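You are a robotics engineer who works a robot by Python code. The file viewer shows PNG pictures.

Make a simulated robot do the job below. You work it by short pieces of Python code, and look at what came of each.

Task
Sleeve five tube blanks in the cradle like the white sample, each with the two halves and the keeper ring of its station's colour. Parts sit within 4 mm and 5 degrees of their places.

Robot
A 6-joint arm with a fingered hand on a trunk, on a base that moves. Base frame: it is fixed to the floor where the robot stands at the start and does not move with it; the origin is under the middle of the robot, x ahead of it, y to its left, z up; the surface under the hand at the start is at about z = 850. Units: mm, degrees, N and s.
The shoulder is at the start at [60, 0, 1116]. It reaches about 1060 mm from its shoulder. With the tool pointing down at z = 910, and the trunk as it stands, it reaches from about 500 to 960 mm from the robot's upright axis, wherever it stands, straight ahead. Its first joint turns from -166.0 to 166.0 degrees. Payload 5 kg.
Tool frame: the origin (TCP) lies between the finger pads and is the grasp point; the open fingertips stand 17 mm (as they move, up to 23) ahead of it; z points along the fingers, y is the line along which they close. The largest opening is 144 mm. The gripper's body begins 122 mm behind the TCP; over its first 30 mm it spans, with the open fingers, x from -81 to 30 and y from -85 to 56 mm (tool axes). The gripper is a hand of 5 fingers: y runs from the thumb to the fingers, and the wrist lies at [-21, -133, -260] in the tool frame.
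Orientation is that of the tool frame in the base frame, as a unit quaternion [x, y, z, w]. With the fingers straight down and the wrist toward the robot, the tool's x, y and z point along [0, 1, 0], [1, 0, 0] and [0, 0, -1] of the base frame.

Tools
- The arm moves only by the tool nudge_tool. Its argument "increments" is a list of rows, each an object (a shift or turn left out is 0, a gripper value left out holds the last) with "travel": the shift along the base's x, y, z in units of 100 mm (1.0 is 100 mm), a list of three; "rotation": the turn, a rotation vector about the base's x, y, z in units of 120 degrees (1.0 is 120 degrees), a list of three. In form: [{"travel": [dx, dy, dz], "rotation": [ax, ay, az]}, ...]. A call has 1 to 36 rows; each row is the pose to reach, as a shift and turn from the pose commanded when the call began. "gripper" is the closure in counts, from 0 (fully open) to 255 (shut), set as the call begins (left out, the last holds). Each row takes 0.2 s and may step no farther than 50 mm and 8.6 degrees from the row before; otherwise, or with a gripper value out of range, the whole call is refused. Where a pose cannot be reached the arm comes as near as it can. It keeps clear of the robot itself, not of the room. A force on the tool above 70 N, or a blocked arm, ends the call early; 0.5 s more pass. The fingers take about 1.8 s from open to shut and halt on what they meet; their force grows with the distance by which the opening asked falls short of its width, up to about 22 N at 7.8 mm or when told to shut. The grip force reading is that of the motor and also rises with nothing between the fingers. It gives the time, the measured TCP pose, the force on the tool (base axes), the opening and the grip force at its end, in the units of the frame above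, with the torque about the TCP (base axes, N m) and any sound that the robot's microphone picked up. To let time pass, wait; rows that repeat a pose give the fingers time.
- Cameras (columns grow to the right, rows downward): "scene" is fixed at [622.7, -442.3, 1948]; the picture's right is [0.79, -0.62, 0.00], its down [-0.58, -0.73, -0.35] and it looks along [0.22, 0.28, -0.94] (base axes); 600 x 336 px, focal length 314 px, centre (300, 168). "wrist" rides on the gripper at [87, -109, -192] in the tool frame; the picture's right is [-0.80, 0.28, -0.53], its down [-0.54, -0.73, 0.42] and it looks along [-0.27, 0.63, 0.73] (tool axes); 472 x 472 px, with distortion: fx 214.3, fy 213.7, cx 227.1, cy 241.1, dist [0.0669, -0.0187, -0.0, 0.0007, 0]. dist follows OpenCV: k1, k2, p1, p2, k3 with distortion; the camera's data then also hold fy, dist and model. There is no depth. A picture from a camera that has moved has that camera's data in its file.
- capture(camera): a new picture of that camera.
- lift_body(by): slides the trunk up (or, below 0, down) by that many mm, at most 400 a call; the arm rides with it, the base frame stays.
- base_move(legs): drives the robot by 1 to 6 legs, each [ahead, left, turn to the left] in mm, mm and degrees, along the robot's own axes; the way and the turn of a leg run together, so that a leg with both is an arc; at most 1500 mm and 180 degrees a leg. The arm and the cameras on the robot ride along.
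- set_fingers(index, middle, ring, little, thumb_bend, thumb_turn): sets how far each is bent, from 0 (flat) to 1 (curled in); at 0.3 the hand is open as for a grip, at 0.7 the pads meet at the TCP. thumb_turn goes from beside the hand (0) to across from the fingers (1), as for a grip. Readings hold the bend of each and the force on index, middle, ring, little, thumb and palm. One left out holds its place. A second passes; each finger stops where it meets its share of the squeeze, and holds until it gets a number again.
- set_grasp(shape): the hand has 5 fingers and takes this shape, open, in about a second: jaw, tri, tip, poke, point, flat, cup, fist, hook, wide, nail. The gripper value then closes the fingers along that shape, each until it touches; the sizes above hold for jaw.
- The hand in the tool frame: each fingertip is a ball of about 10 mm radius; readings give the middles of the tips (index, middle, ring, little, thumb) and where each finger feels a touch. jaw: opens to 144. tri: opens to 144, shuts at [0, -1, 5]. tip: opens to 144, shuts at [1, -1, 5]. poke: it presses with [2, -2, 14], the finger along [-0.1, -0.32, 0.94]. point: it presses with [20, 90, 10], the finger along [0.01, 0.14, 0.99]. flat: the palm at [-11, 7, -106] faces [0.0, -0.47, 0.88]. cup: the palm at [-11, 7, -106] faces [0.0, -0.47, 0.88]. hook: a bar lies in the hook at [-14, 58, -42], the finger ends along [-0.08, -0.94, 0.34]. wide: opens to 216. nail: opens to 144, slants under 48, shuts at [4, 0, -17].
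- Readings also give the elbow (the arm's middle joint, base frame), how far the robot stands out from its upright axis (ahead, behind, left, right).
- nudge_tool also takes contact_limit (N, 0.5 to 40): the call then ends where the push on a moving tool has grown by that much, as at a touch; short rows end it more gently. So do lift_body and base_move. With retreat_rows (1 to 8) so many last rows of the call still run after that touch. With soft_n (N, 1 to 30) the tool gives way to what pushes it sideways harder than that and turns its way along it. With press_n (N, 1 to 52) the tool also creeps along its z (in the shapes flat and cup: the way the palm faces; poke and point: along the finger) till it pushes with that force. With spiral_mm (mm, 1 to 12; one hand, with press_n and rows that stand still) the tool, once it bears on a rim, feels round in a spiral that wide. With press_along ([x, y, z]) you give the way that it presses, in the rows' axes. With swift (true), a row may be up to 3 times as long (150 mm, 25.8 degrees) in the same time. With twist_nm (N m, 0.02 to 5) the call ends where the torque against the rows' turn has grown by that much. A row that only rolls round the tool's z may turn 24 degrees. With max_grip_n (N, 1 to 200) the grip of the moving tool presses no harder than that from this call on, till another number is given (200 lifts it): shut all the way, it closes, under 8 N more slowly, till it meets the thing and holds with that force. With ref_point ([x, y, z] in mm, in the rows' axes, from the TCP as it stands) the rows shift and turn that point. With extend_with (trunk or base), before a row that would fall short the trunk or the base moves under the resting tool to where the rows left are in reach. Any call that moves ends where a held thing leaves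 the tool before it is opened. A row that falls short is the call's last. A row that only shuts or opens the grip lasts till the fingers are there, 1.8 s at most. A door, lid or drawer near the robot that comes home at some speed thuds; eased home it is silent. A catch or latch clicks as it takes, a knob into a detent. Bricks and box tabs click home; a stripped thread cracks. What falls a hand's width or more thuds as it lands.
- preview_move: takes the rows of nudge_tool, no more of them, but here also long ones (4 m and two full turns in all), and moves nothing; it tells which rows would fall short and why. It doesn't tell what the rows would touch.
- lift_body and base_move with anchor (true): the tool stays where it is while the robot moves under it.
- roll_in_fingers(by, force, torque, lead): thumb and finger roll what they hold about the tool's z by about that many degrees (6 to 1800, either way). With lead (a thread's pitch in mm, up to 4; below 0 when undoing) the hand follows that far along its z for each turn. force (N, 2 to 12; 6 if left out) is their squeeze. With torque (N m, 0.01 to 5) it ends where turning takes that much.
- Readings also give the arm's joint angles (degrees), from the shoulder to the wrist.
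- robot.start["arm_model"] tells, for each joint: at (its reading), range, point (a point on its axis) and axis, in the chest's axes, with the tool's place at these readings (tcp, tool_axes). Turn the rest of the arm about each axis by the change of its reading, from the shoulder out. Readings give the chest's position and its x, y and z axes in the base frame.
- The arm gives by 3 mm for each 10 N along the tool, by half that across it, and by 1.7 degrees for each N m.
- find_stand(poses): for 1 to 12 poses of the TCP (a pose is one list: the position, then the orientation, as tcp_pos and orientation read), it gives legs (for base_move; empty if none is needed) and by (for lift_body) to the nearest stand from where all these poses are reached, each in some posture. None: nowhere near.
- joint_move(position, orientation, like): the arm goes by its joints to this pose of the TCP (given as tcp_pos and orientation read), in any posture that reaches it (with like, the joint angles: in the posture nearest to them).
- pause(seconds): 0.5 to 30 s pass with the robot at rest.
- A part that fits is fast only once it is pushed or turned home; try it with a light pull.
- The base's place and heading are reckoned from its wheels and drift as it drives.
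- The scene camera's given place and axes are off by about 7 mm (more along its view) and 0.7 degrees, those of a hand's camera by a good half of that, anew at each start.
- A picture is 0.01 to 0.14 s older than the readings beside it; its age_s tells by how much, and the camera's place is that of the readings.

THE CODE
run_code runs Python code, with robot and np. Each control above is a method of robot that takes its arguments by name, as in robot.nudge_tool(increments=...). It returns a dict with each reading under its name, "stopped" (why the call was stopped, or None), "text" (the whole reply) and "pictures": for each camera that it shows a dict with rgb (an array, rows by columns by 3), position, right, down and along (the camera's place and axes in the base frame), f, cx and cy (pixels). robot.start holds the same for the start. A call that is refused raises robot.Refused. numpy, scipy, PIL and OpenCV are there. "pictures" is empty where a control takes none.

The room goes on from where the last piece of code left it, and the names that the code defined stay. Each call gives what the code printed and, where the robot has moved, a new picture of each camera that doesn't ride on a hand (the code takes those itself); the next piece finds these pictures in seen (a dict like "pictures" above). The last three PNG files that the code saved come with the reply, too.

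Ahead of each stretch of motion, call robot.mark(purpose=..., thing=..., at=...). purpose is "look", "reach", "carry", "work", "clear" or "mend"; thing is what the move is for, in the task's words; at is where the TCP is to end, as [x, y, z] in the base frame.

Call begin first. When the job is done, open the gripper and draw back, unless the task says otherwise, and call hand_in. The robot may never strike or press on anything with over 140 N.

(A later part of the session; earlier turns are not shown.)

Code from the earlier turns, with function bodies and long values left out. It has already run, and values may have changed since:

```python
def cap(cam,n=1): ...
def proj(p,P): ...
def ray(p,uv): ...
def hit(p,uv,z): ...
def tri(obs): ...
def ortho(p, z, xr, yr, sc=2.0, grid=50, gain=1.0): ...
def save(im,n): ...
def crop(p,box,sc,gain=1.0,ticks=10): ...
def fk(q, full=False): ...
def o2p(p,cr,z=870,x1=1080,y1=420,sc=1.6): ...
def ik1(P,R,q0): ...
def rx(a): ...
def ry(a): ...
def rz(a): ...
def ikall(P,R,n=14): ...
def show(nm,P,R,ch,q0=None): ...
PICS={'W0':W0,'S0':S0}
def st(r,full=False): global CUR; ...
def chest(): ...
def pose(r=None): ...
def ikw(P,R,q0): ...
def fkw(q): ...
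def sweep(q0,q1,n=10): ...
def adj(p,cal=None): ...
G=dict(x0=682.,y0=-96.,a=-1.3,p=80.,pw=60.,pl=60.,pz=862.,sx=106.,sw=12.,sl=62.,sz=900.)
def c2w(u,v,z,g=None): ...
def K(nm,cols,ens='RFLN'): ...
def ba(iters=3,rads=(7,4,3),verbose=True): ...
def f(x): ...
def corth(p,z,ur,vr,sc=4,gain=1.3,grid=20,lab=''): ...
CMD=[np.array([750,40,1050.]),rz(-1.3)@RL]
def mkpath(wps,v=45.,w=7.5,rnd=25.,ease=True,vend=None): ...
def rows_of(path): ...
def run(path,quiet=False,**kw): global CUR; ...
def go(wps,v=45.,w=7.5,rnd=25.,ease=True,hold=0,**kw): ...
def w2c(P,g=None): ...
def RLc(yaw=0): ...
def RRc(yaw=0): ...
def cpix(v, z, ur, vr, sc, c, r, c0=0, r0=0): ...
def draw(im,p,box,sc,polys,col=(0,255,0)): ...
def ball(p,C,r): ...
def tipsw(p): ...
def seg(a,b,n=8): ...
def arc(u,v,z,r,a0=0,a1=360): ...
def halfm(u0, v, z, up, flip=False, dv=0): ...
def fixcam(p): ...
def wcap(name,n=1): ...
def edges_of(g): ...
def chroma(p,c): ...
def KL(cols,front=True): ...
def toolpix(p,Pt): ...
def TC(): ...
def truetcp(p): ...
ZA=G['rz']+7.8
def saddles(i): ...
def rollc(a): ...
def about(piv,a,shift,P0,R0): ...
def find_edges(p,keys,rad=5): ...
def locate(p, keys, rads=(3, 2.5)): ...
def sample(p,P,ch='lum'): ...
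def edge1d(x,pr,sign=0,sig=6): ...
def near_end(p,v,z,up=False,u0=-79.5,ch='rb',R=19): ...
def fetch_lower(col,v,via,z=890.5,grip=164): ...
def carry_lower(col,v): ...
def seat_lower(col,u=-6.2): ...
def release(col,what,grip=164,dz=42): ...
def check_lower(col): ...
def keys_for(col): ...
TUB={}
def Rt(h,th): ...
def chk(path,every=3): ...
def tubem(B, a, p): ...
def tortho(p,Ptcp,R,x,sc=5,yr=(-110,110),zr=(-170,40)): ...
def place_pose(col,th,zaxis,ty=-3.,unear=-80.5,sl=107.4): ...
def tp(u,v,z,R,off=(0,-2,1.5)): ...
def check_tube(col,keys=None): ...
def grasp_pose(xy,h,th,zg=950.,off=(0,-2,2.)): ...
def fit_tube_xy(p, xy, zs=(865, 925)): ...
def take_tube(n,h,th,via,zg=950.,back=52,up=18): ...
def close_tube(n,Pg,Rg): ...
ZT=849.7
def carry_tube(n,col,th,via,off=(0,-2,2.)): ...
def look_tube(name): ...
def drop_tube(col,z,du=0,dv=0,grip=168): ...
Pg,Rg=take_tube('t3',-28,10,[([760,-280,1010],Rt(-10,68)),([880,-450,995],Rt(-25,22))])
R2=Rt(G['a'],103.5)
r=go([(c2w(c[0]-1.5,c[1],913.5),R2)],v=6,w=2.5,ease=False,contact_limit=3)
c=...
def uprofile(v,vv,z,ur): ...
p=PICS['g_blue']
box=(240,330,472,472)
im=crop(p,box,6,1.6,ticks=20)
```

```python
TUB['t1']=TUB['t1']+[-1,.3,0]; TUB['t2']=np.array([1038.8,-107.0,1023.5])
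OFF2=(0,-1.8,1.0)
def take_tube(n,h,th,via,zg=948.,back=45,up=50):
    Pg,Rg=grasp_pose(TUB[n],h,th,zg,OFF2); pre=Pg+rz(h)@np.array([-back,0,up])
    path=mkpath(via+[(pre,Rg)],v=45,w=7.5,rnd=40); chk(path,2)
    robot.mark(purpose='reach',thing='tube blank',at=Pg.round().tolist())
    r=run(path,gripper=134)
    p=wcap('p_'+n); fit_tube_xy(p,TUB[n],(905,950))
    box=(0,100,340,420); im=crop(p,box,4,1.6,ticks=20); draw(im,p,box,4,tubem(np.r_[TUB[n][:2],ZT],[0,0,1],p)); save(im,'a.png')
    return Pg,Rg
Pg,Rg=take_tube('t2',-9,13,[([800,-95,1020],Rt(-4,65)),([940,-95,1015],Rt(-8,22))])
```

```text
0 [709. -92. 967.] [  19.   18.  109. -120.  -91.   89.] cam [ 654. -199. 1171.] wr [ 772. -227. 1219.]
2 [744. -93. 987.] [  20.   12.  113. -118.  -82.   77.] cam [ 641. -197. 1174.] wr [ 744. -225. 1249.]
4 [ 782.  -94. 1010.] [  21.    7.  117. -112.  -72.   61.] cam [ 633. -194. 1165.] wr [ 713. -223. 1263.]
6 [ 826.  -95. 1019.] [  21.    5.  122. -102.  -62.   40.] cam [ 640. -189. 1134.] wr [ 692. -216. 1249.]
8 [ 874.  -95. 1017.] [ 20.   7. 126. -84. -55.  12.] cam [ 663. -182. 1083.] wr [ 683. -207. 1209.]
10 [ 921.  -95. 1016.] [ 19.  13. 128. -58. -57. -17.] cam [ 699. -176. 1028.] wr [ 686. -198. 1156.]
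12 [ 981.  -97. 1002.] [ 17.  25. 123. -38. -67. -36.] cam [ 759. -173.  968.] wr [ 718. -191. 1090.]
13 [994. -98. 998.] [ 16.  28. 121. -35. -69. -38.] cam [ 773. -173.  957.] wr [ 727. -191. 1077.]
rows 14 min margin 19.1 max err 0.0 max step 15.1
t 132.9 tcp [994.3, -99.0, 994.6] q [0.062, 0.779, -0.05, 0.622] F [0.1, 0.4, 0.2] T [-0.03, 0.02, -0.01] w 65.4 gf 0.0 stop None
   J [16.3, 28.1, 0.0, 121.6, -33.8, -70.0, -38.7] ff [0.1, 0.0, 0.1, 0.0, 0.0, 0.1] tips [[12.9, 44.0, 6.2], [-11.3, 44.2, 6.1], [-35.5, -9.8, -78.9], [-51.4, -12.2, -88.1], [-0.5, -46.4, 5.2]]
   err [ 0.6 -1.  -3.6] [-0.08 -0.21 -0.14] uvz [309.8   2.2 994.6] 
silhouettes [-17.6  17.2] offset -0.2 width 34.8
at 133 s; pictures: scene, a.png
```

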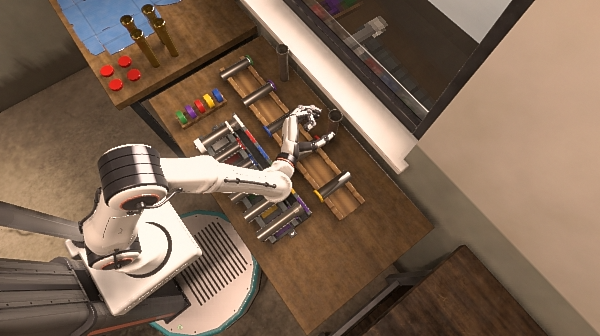

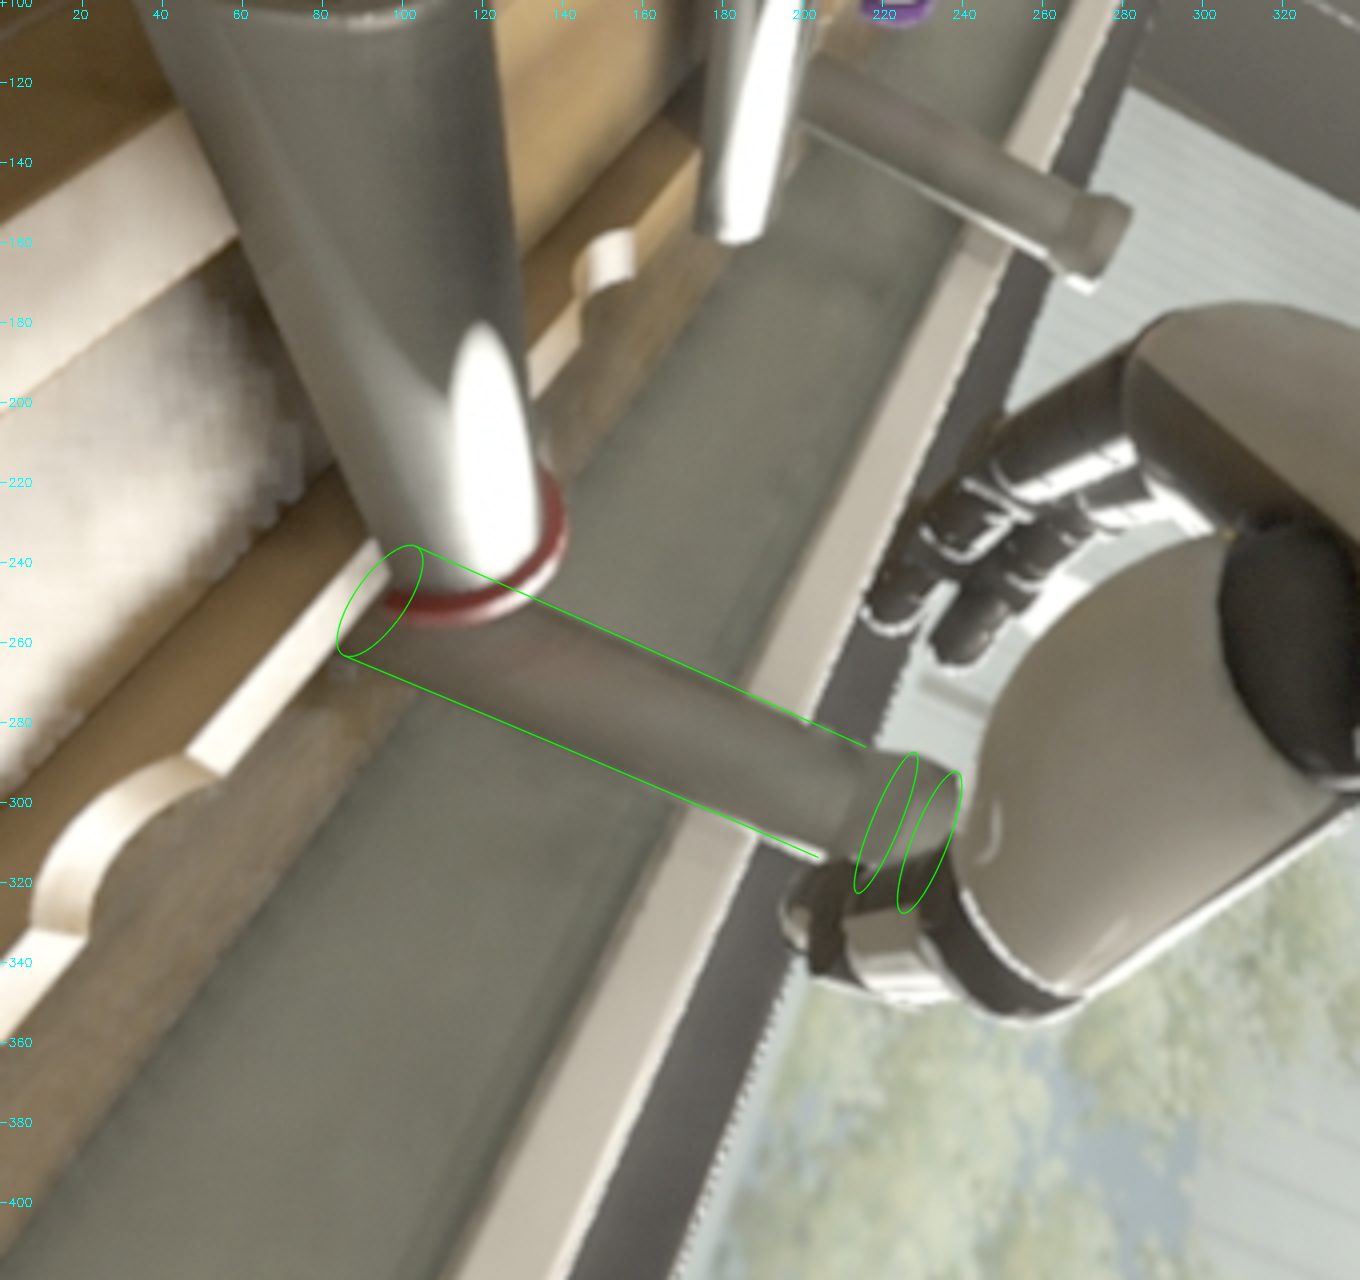

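```python
def close_tube(n,Pg,Rg,h):
    r=go([(Pg+rz(h)@np.array([-19,0,32.]),Rg),(Pg,Rg)],v=15,contact_limit=4)
    if r['stopped']: print(r.get('touch')); return r
    p=wcap('g_'+n); fit_tube_xy(p,TUB[n],(905,940))
    r=run([tuple(CMD)]*4,gripper=255,max_grip_n=14); print(r.get('touch'))
    p2=wcap('k_'+n); box=(80,190,300,380); ims=[]
    for q in(p,p2): im=crop(q,box,3.6,1.6,ticks=20); draw(im,q,box,3.6,tubem(np.r_[TUB[n][:2],ZT],[0,0,1],q)); ims.append(im)
    save(np.hstack(ims),'b.png'); return r
r=close_tube('t2',Pg,Rg,-9)
```

```text
t 136.6 tcp [1038.6, -104.7, 949.1] q [0.06, 0.783, -0.052, 0.617] F [3.4, 0.7, 3.0] T [-0.14, 0.51, 0.06] w 65.4 gf 0.1 stop stopped in row 7: the force on the tool changed by as much as was asked; the commanded pose now lies on the row's line, as far along as the tool got
   J [15.5, 38.4, 0.0, 111.8, -33.6, -69.2, -39.5] ff [0.0, 0.0, 0.1, 0.1, 0.0, 0.0] tips [[12.9, 44.0, 6.2], [-11.3, 44.2, 6.1], [-35.5, -9.8, -78.9], [-51.4, -12.2, -88.1], [-0.5, -46.4, 5.2]]
   TEXT: time_s: 136.6 | stopped in row 7: the force on the tool changed by as much as was asked; the commanded pose now lies on the row's line, as far along as the tool got
   err [0.5 0.4 0.9] [-0.34  0.55 -0.1 ] uvz [354.2  -2.3 949.1] 
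None
at 137 s; pictures: scene
```

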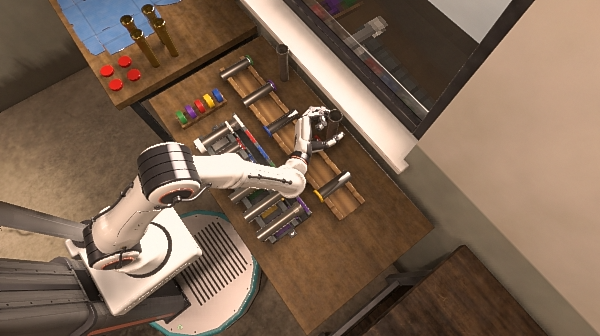

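```python
CMD[1]=Rg.copy()
Pg,Rg=grasp_pose(TUB['t2'],-9,14,950,(0,-1.8,.6))
r=run([(Pg,Rg)]*2)
n='t2'; p=wcap('g_'+n); fit_tube_xy(p,TUB[n],(905,940))
r=run([tuple(CMD)]*4,gripper=255,max_grip_n=14); print(r.get('touch'))
p2=wcap('k_'+n); box=(80,190,300,380); ims=[]
for q in(p,p2): im=crop(q,box,3.6,1.6,ticks=20); draw(im,q,box,3.6,tubem(np.r_[TUB[n][:2],ZT],[0,0,1],q)); ims.append(im)
save(np.hstack(ims),'b.png')
```

```text
t 137.1 tcp [1038.1, -105.9, 948.3] q [0.061, 0.786, -0.049, 0.614] F [0.2, -0.8, 1.1] T [-0.02, 0.12, 0.02] w 65.4 gf 0.1 stop None
   J [15.7, 38.3, 0.0, 111.8, -34.3, -69.0, -38.5] ff [0.0, 0.0, 0.0, 0.0, 0.1, 0.1] tips [[12.9, 44.0, 6.2], [-11.3, 44.2, 6.1], [-35.5, -9.8, -78.9], [-51.4, -12.2, -88.1], [-0.5, -46.4, 5.2]]
   err [-0.4 -0.8 -1.8] [-0.12  0.02  0.03] uvz [353.7  -3.5 948.3] 
silhouettes [-16.3  18. ] offset 0.8 width 34.4
t 139.8 tcp [1038.2, -105.8, 948.1] q [0.062, 0.786, -0.049, 0.614] F [0.3, 0.2, -0.2] T [-0.01, 0.02, 0.02] w 28.8 gf 13.6 stop None
   J [15.7, 38.3, 0.0, 111.8, -34.2, -68.9, -38.4] ff [7.5, 5.9, 0.0, 0.0, 12.5, 0.0] tips [[12.0, 21.4, 4.5], [-12.7, 20.5, 5.5], [-34.1, -9.0, -89.3], [-51.3, -10.2, -97.0], [0.4, -29.1, 4.0]]
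   err [-0.3 -0.7 -2. ] [-0.05  0.01 -0.06] uvz [353.8  -3.4 948.1] 
[[12.6, 13.8, 4.9], [-12.4, 12.2, 2.9], None, None, [0.3, -20.4, 1.3]]
at 140 s; pictures: scene, b.png
```

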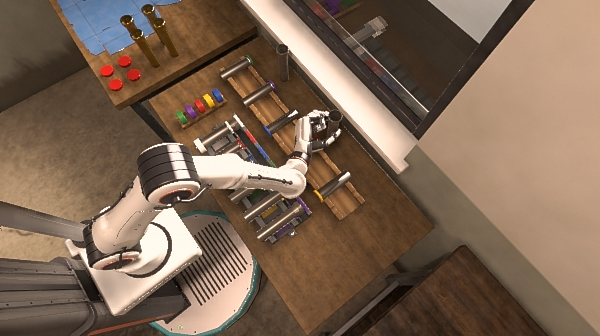

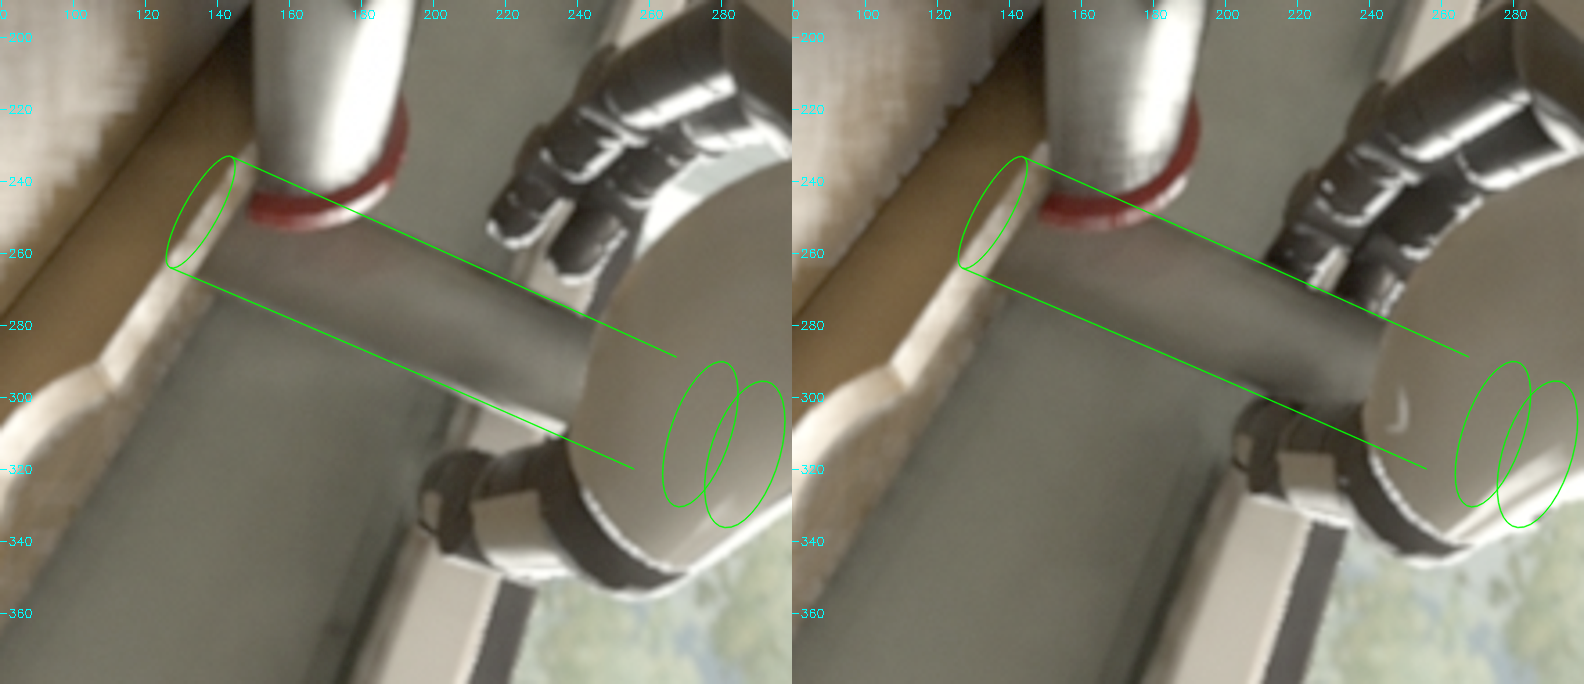

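```python
r=carry_tube('t2','blue',14,[(Pg+[0,0,72],Rg),([950,-80,1045],Rt(-7,42)),([790,-30,1020],Rt(-3,88))],off=(0,-3.3,.6))
```

```text
0 [1039. -105.  966.] [ 16.  36. 112. -36. -68. -37.] cam [ 817. -180.  928.] wr [ 774. -198. 1049.]
4 [ 996.  -93. 1033.] [ 16.  20. 115. -61. -53. -11.] cam [ 772. -171. 1045.] wr [ 758. -194. 1172.]
8 [ 914.  -69. 1039.] [  15.   12.  112. -100.  -55.   40.] cam [ 718. -157. 1138.] wr [ 758. -185. 1258.]
12 [ 829.  -42. 1026.] [  12.   12.  107. -115.  -73.   76.] cam [ 693. -141. 1194.] wr [ 781. -171. 1285.]
16 [727. -16. 982.] [  10.   16.  109. -117.  -87.   94.] cam [ 669. -123. 1186.] wr [ 786. -151. 1235.]
19 [703. -10. 926.] [   9.   21.  112. -119.  -83.   90.] cam [ 662. -118. 1133.] wr [ 783. -145. 1173.]
rows 20 min margin 31.9 max err 0.0 max step 13.6
plain end [[1039.0, -108.0, 868.0], [1029.0, -106.0, 920.0], [973.0, -93.0, 938.0], [914.0, -80.0, 954.0], [854.0, -66.0, 962.0], [796.0, -53.0, 970.0], [742.0, -40.0, 981.0], [688.0, -27.0, 988.0], [629.0, -16.0, 974.0], [605.0, -11.0, 935.0]]
t 144.4 tcp [702.7, -10.0, 923.7] q [0.015, 0.993, 0.001, -0.12] F [0.3, -0.5, -2.6] T [0.03, -0.05, 0.01] w 28.7 gf 14.6 stop None
   J [9.5, 21.2, 0.0, 113.0, -118.8, -82.3, 89.6] ff [6.2, 6.3, 0.0, 0.0, 12.3, 0.0] tips [[13.6, 21.1, 5.2], [-12.7, 20.5, 5.5], [-35.7, -7.2, -92.0], [-52.3, -8.4, -99.7], [0.1, -28.6, 4.2]]
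   err [-0.2  0.3 -2.1] [-0.1  -0.22 -0.22] uvz [ 15.9  83.6 923.7] 
[[12.7, 14.2, 5.0], [-11.9, 13.3, 3.4], None, None, [0.3, -21.3, 1.9]]
locate n 46 dp [-0.01 -0.53  0.69 -0.02 -0.   -0.  ] rms 0.96 tcp [ 15.2  83.  924.7]
model end [-82.8  80.1 923.7] grip [ 15.1  79.7 924.1] cmd [ 16.2  83.3 925.8]
at 144 s; pictures: scene, a.png
```

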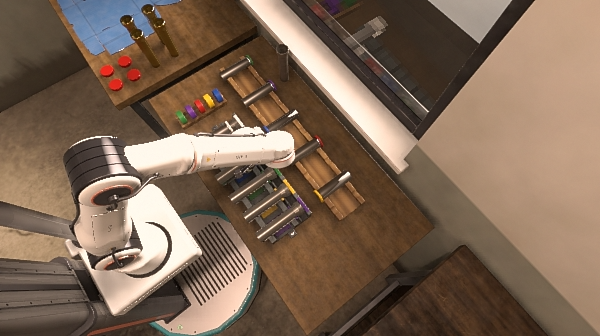

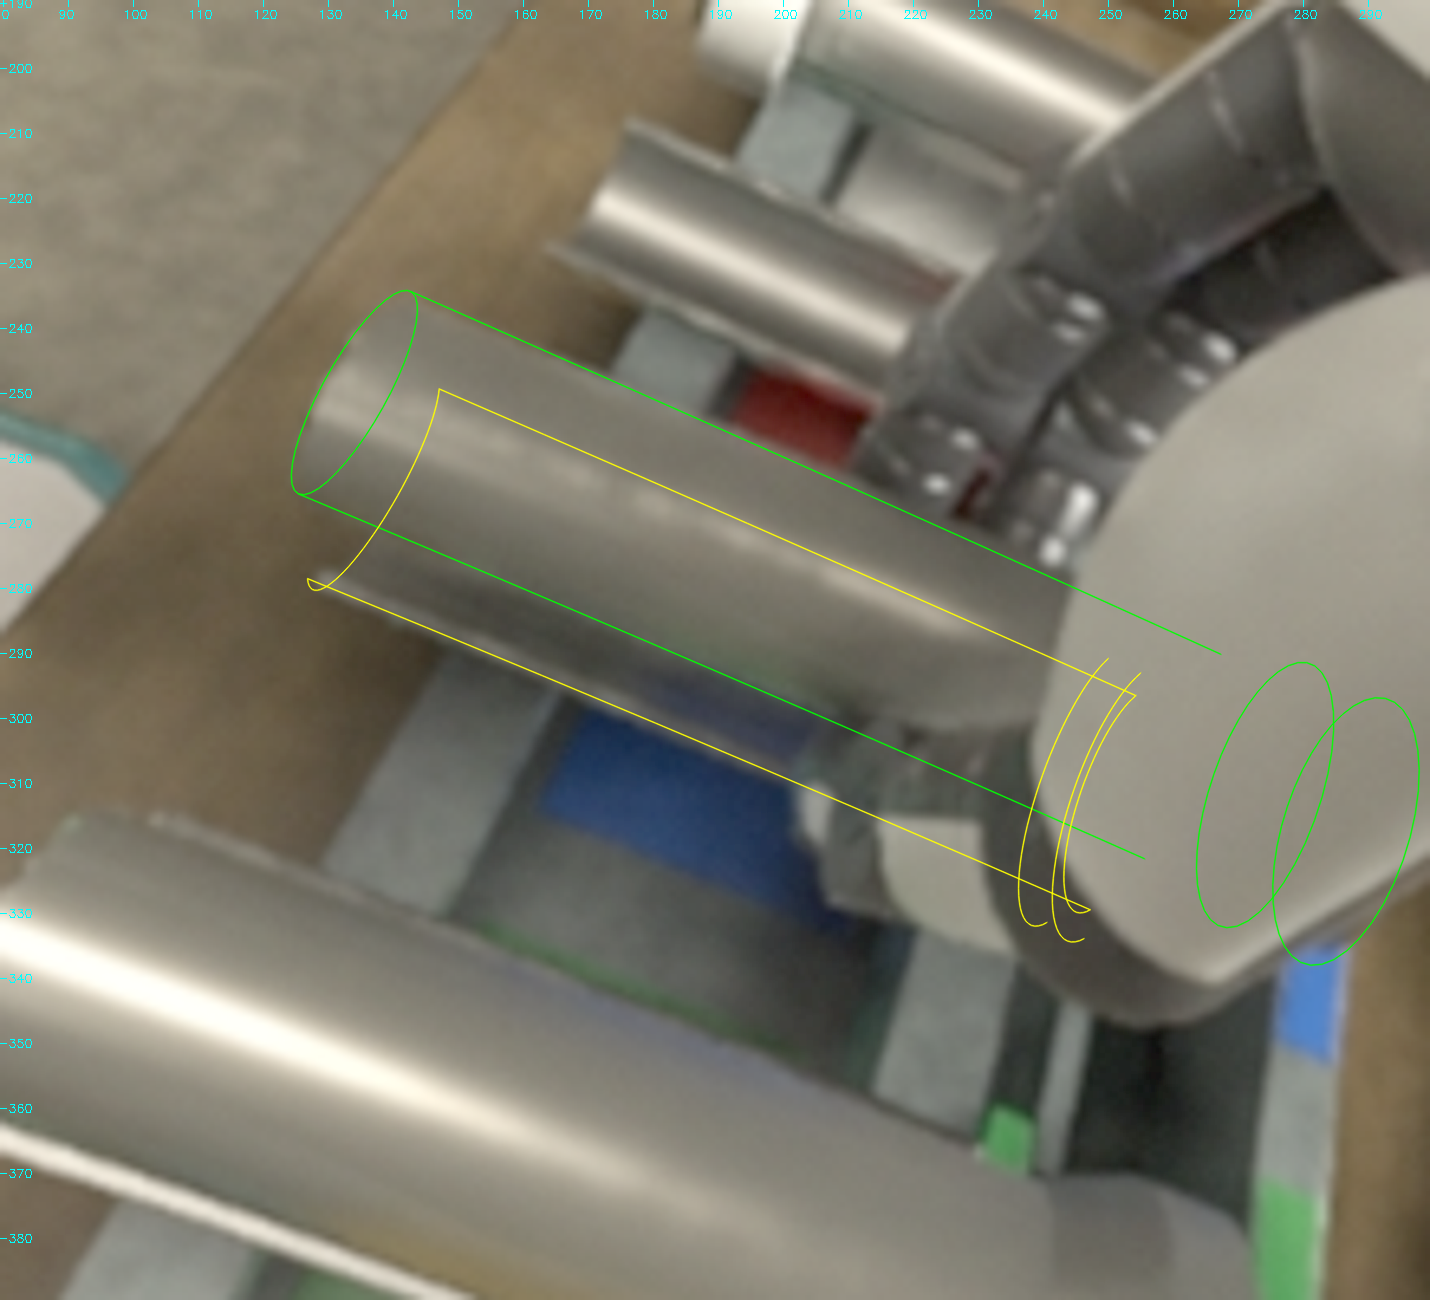

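```python
ok=drop_tube('blue',914,du=-.5)
save(corth(PICS['ct_blue'],ZA-.8,(-95,115),(-45,45),6,lab='green',grid=10,gain=1.6),'b.png')
```

```text
t 145.3 tcp [702.9, -11.5, 914.0] q [0.015, 0.993, 0.002, -0.12] F [-0.3, -0.2, -1.3] T [0.02, -0.05, 0.02] w 28.7 gf 14.0 stop None
   J [9.6, 22.3, 0.0, 113.3, -119.0, -81.0, 88.1] ff [6.4, 7.5, 0.0, 0.1, 12.4, 0.0] tips [[13.6, 21.1, 5.2], [-12.7, 20.5, 5.5], [-35.7, -7.2, -92.0], [-52.3, -8.4, -99.7], [0.5, -30.6, 3.8]]
   err [ 0.5 -1.2  0. ] [ 0.02 -0.22 -0.24] uvz [ 16.2  82.1 914. ] 
[[12.6, 14.3, 4.8], [-13.3, 12.7, 5.0], None, None, [-0.3, -21.0, 2.7]]
t 148.2 tcp [700.4, -8.0, 960.3] q [0.015, 0.993, 0.001, -0.12] F [-0.4, -0.1, -0.6] T [0.01, -0.01, 0.04] w 49.7 gf 0.0 stop None
   J [9.4, 17.5, 0.0, 112.2, -118.0, -86.8, 94.3] ff [0.1, 0.0, 0.0, 0.1, 0.0, 0.0] tips [[13.1, 35.5, 5.7], [-13.1, 34.8, 5.8], [-34.4, -9.9, -78.9], [-52.1, -11.5, -87.7], [0.2, -35.4, 4.5]]
   err [-2.   2.3 -1.7] [-0.1  -0.22 -0.22] uvz [ 13.6  85.5 960.3] 
locate n 47 dp [ 0.5  -0.04  0.49  0.   -0.03 -0.01] rms 0.75 tcp [ 14.1  84.7 960.7]
at 148 s; pictures: scene, a.png, b.png
```

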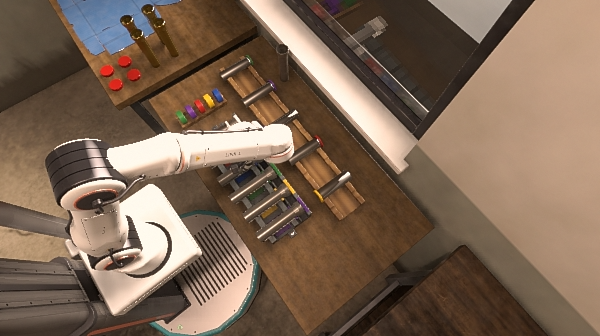

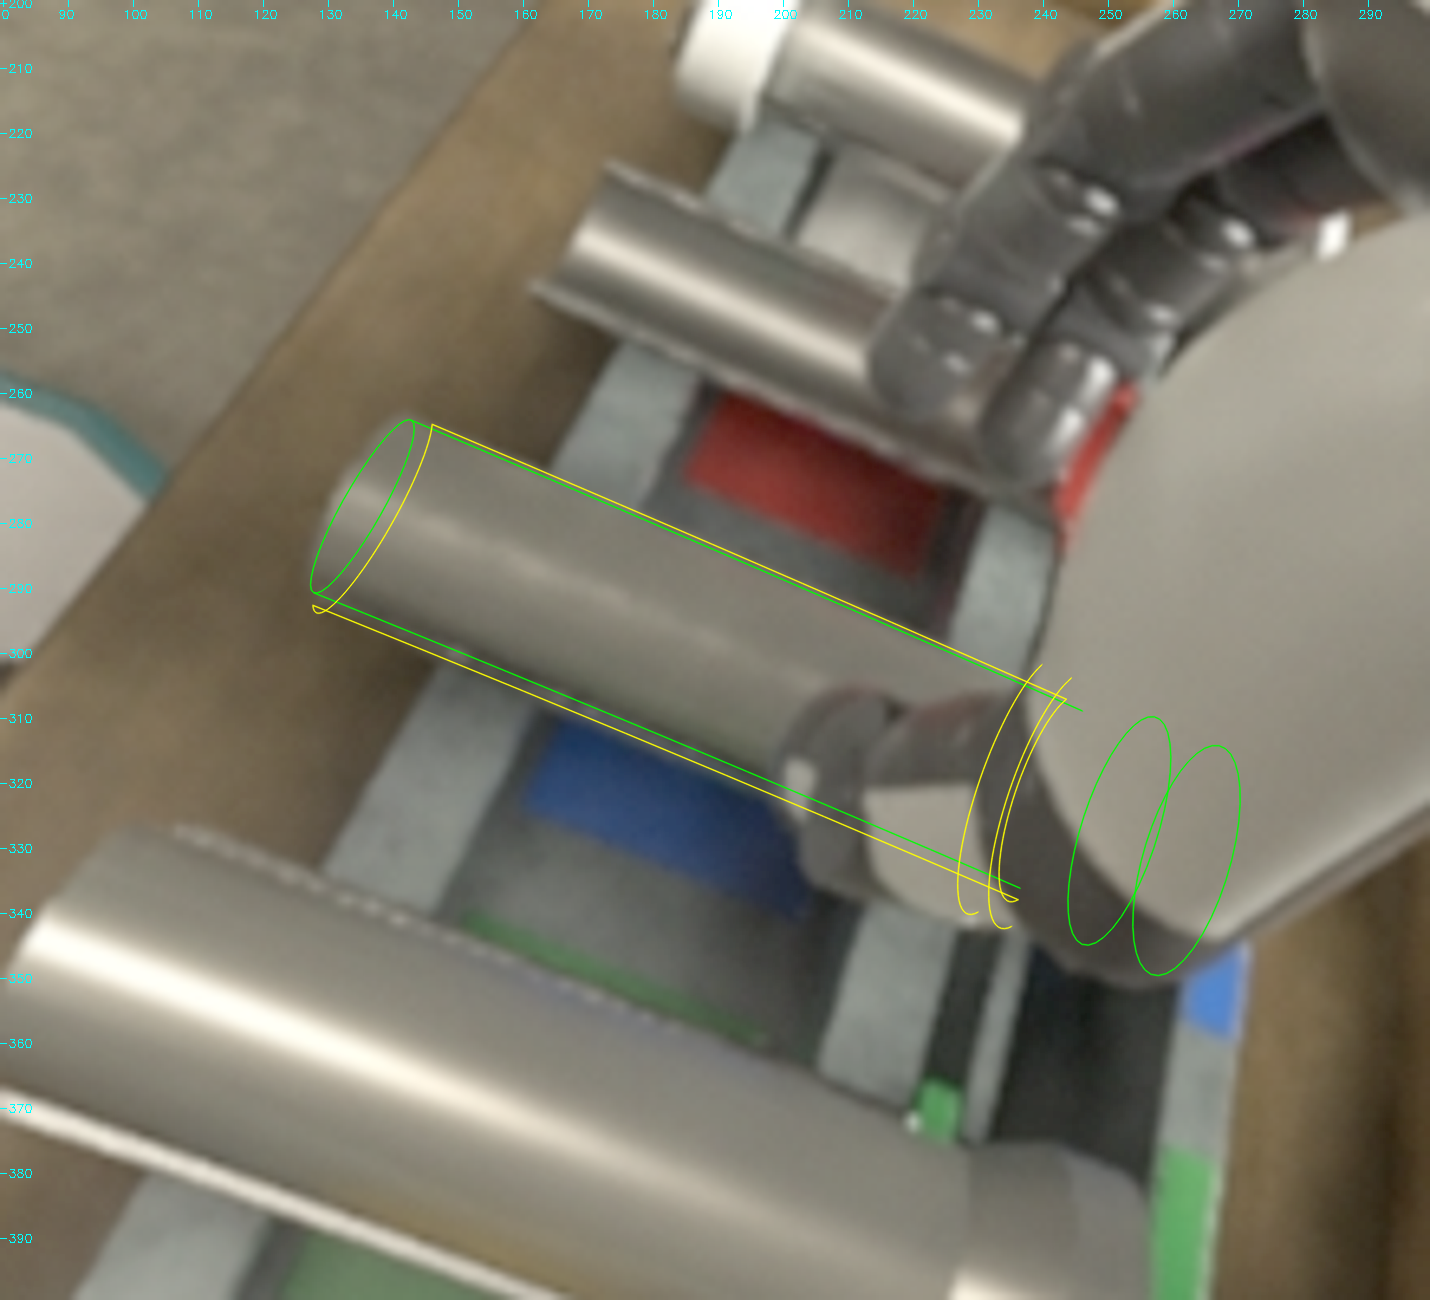

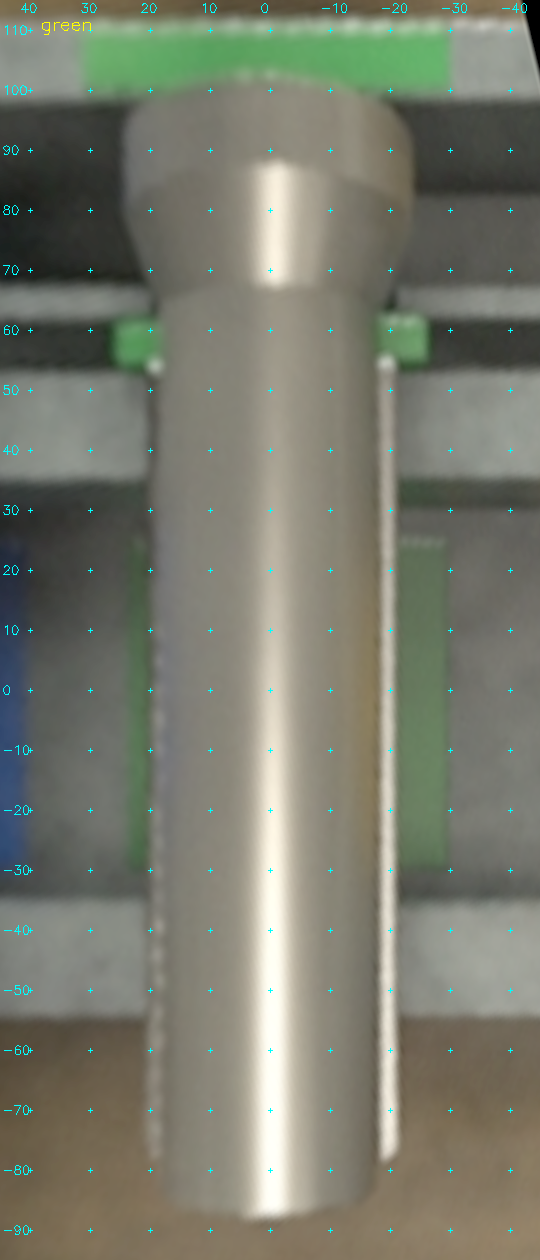

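```python
OFF2=(0,-1.8,.6)
Pg,Rg=take_tube('t1',-5,14,[([800,60,1020],Rt(-3,65)),([960,205,1018],Rt(-5,22))],zg=950,back=48,up=45)
```

```text
0 [711.  -4. 967.] [   9.   16.  112. -118.  -85.   92.] cam [ 658. -112. 1172.] wr [ 776. -139. 1219.]
2 [746.  21. 988.] [   6.    9.  117. -117.  -72.   82.] cam [ 644.  -84. 1175.] wr [ 747. -112. 1249.]
4 [ 783.   48. 1010.] [   2.    3.  122. -113.  -58.   67.] cam [ 635.  -54. 1165.] wr [ 715.  -82. 1264.]
6 [ 831.   88. 1020.] [  -4.    2.  126. -102.  -41.   45.] cam [ 647.  -10. 1133.] wr [ 698.  -37. 1249.]
8 [ 886.  138. 1019.] [-12.   7. 126. -66. -29.   1.] cam [ 678.   44. 1082.] wr [ 698.   19. 1208.]
10 [ 942.  189. 1018.] [-19.  17. 123. -20. -36. -44.] cam [ 723.   98. 1027.] wr [ 709.   75. 1154.]
12 [1004.  222. 1000.] [-21.  30. 114.  -3. -50. -58.] cam [787. 131. 968.] wr [ 748.  111. 1091.]
13 [1015.  226.  995.] [-22.  33. 112.  -2. -52. -59.] cam [799. 136. 957.] wr [ 758.  115. 1078.]
rows 14 min margin 20.6 max err 0.0 max step 25.9
t 152.2 tcp [1014.5, 227.0, 995.1] q [0.034, 0.787, -0.028, 0.615] F [-0.4, 0.1, 0.5] T [0.03, -0.01, -0.01] w 65.9 gf 0.0 stop None
   J [-21.6, 32.6, 0.0, 112.3, -1.7, -52.0, -58.9] ff [0.1, 0.0, 0.0, 0.0, 0.1, 0.0] tips [[12.9, 44.1, 5.4], [-12.1, 44.4, 6.0], [-34.4, -9.9, -78.9], [-52.1, -11.5, -87.7], [0.4, -45.2, 4.5]]
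   err [-1.   0.6 -0. ] [-0.13 -0.01 -0.05] uvz [321.4 328.7 995.1] 
silhouettes [-16.5  18. ] offset 0.8 width 34.5
at 152 s; pictures: scene, a.png
```

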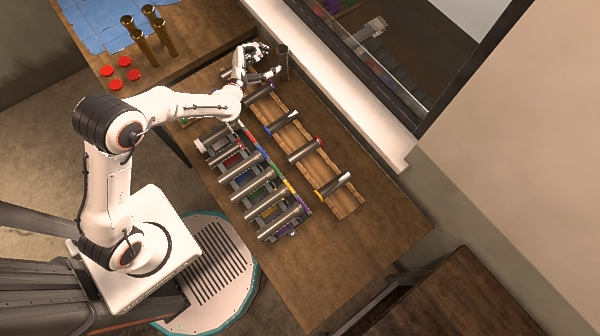

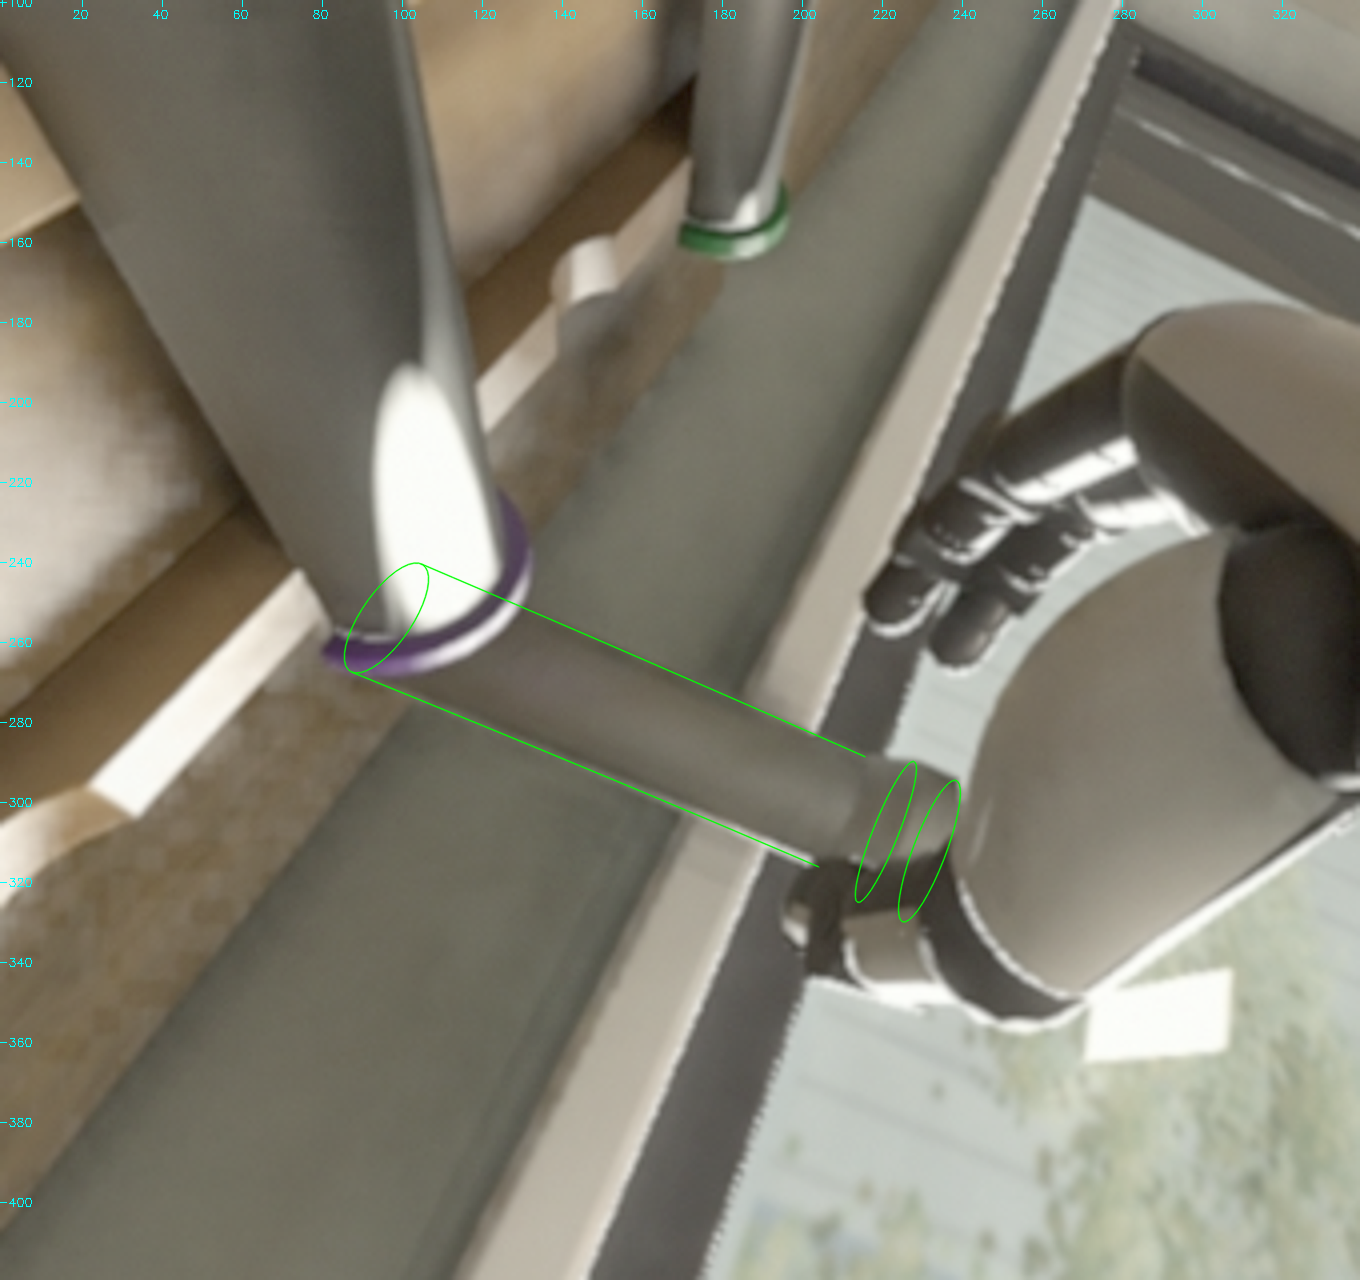

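```python
r=close_tube('t1',Pg,Rg,-5)
```

```text
t 155.5 tcp [1061.3, 222.2, 949.6] q [0.034, 0.787, -0.028, 0.615] F [-0.5, 0.3, 0.2] T [0.01, 0.01, 0.04] w 65.9 gf 0.0 stop None
   J [-19.2, 42.6, 0.0, 102.8, -4.4, -53.1, -57.0] ff [0.1, 0.1, 0.1, 0.1, 0.0, 0.1] tips [[12.9, 44.1, 5.4], [-12.1, 44.4, 6.0], [-34.4, -9.9, -78.9], [-52.1, -11.5, -87.7], [0.4, -45.2, 4.5]]
   err [-2.  -0.  -0.5] [-0.13 -0.01 -0.05] uvz [368.4 325.1 949.6] 
silhouettes [-18.1  18.1] offset 0.0 width 36.3
t 158.0 tcp [1061.2, 222.3, 949.6] q [0.034, 0.788, -0.028, 0.614] F [-0.2, 0.7, 0.3] T [0.04, 0.05, 0.0] w 26.6 gf 14.0 stop None
   J [-19.2, 42.6, 0.0, 102.8, -4.5, -53.0, -56.8] ff [8.9, 6.4, 0.1, 0.0, 14.6, 0.0] tips [[12.7, 22.5, 6.2], [-12.0, 22.1, 5.5], [-35.0, -8.9, -86.9], [-51.2, -8.5, -96.0], [0.4, -28.8, 4.2]]
   err [-2.1  0.1 -0.5] [-0.12  0.15 -0.05] uvz [368.3 325.2 949.6] 
[[12.5, 14.6, 7.6], [-12.1, 14.4, 4.0], None, None, [0.0, -21.2, 3.8]]
at 158 s; pictures: scene, b.png
```

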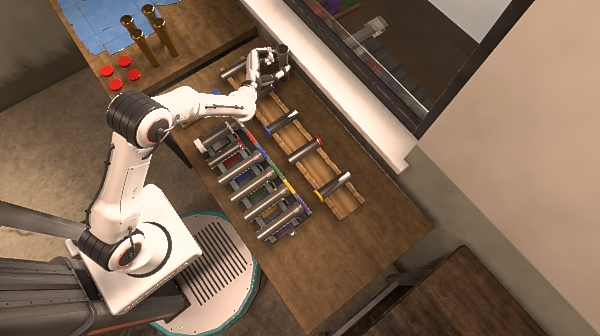

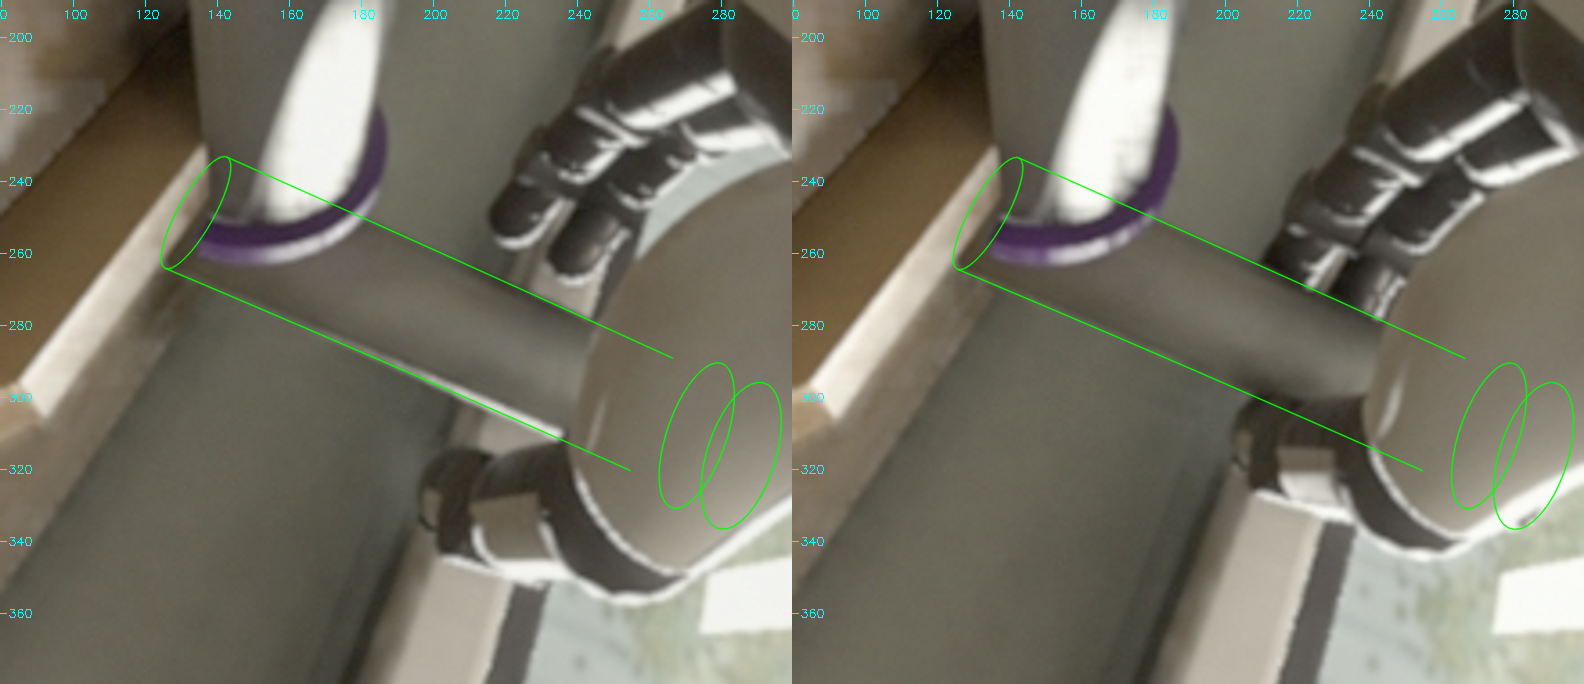

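```python
Pg2=Pg+rz(-5)@np.array([4.2,-.8,-1.])
r=run([(Pg,Rg),(Pg2,Rg),(Pg2,Rg)],gripper=172)
r=run([tuple(CMD)]*4,gripper=255,max_grip_n=14); print(r.get('touch'))
p2=wcap('k_t1'); box=(80,190,300,380); im=crop(p2,box,4,1.6,ticks=20); draw(im,p2,box,4,tubem(np.r_[TUB['t1'][:2],ZT],[0,0,1],p2)); save(im,'b.png')
```

```text
t 159.9 tcp [1066.8, 219.8, 947.5] q [0.034, 0.787, -0.028, 0.615] F [1.1, 0.0, 0.8] T [0.01, 0.0, 0.01] w 47.6 gf 0.1 stop None
   J [-19.0, 43.1, 0.0, 102.2, -4.9, -53.0, -56.7] ff [0.0, 0.1, 0.1, 0.0, 0.0, 0.0] tips [[13.1, 33.7, 6.0], [-12.5, 34.0, 7.0], [-35.3, -9.6, -78.8], [-51.4, -9.2, -88.8], [-0.1, -34.8, 3.5]]
   err [-0.6 -1.2 -1.6] [-0.13 -0.01 -0.05] uvz [373.9 322.8 947.5] 
t 161.8 tcp [1067.0, 219.7, 947.5] q [0.034, 0.787, -0.028, 0.615] F [0.7, 0.4, 1.3] T [-0.03, 0.0, -0.03] w 29.7 gf 14.3 stop None
   J [-19.0, 43.1, 0.0, 102.2, -4.9, -53.0, -56.7] ff [5.7, 6.0, 0.1, 0.0, 11.7, 0.0] tips [[11.9, 23.9, 4.9], [-11.1, 21.8, 6.2], [-34.9, -8.8, -89.6], [-52.2, -8.6, -97.6], [-0.3, -27.6, 4.8]]
   err [-0.4 -1.3 -1.6] [-0.13 -0.01 -0.05] uvz [374.1 322.7 947.5] 
[[12.9, 16.1, 2.7], [-10.9, 14.9, 2.3], None, None, [1.4, -19.0, 1.2]]
at 162 s; pictures: scene, b.png
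```

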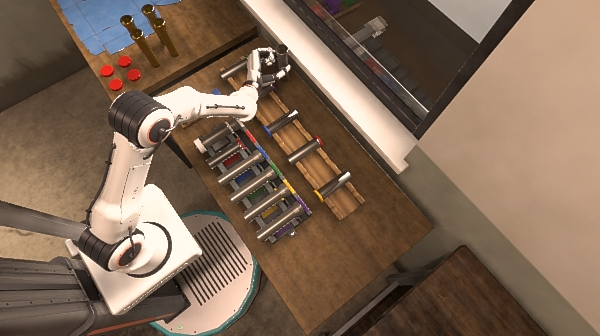

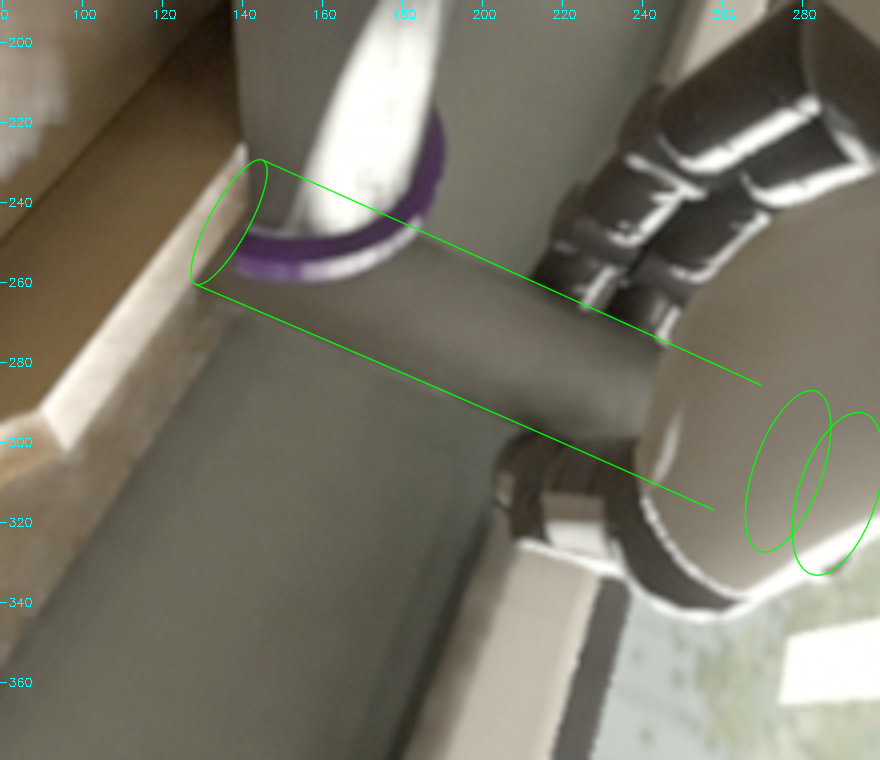

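```python
r=carry_tube('t1','red',14,[(Pg2+[-3,0,74],Rg),([965,140,1045],Rt(-4,42)),([800,75,1022],Rt(-2,88))],off=(0,-1.8,-2.))
```

```text
0 [1067.  221.  965.] [-19.  41. 103.  -6. -51. -56.] cam [851. 131. 927.] wr [ 809.  110. 1048.]
4 [1016.  182. 1034.] [-15.  23. 110. -37. -32. -31.] cam [ 798.   90. 1046.] wr [ 786.   67. 1173.]
8 [ 927.  125. 1040.] [  -8.   13.  110. -103.  -37.   47.] cam [ 735.   28. 1140.] wr [7.780e+02 1.000e+00 1.259e+03]
12 [ 837.   90. 1027.] [  -3.   13.  106. -117.  -64.   84.] cam [ 707.  -14. 1197.] wr [ 797.  -41. 1286.]
16 [730.  70. 980.] [   0.   16.  110. -116.  -81.   98.] cam [ 674.  -37. 1184.] wr [ 791.  -65. 1233.]
19 [705.  68. 923.] [   0.   21.  114. -116.  -77.   93.] cam [ 664.  -40. 1131.] wr [ 784.  -67. 1170.]
rows 20 min margin 33.4 max err 0.0 max step 22.3
plain end [[1065.0, 219.0, 867.0], [1053.0, 213.0, 921.0], [991.0, 182.0, 939.0], [927.0, 148.0, 955.0], [864.0, 127.0, 965.0], [805.0, 109.0, 974.0], [748.0, 91.0, 986.0], [693.0, 77.0, 992.0], [632.0, 71.0, 975.0], [607.0, 69.0, 936.0]]
t 166.3 tcp [703.4, 67.7, 923.3] q [0.015, 0.993, 0.002, -0.121] F [-0.1, -1.2, -4.2] T [-0.01, -0.04, -0.02] w 27.1 gf 13.4 stop None
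   J [0.5, 20.8, 0.0, 114.1, -116.3, -76.6, 92.4] ff [6.1, 4.6, 0.1, 0.0, 10.8, 0.0] tips [[12.6, 23.1, 4.9], [-11.5, 18.6, 4.1], [-35.2, -6.2, -93.9], [-52.1, -8.2, -99.5], [-0.1, -25.4, 3.3]]
   err [-1.2 -0.5  0.1] [ 0.02 -0.11 -0.24] uvz [ 14.6 161.3 923.3] 
[[13.0, 15.8, 2.5], [-11.6, 12.9, 0.9], None, None, [1.5, -16.9, 1.2]]
locate n 46 dp [ 0.12 -0.27 -0.34 -0.01  0.   -0.04] rms 0.97 tcp [ 14.8 160.5 922.8]
model end [-82.8 159.1 924.4] grip [ 15.3 158.7 924.8] cmd [ 15.8 161.9 923.2]
at 166 s; pictures: scene, a.png
```

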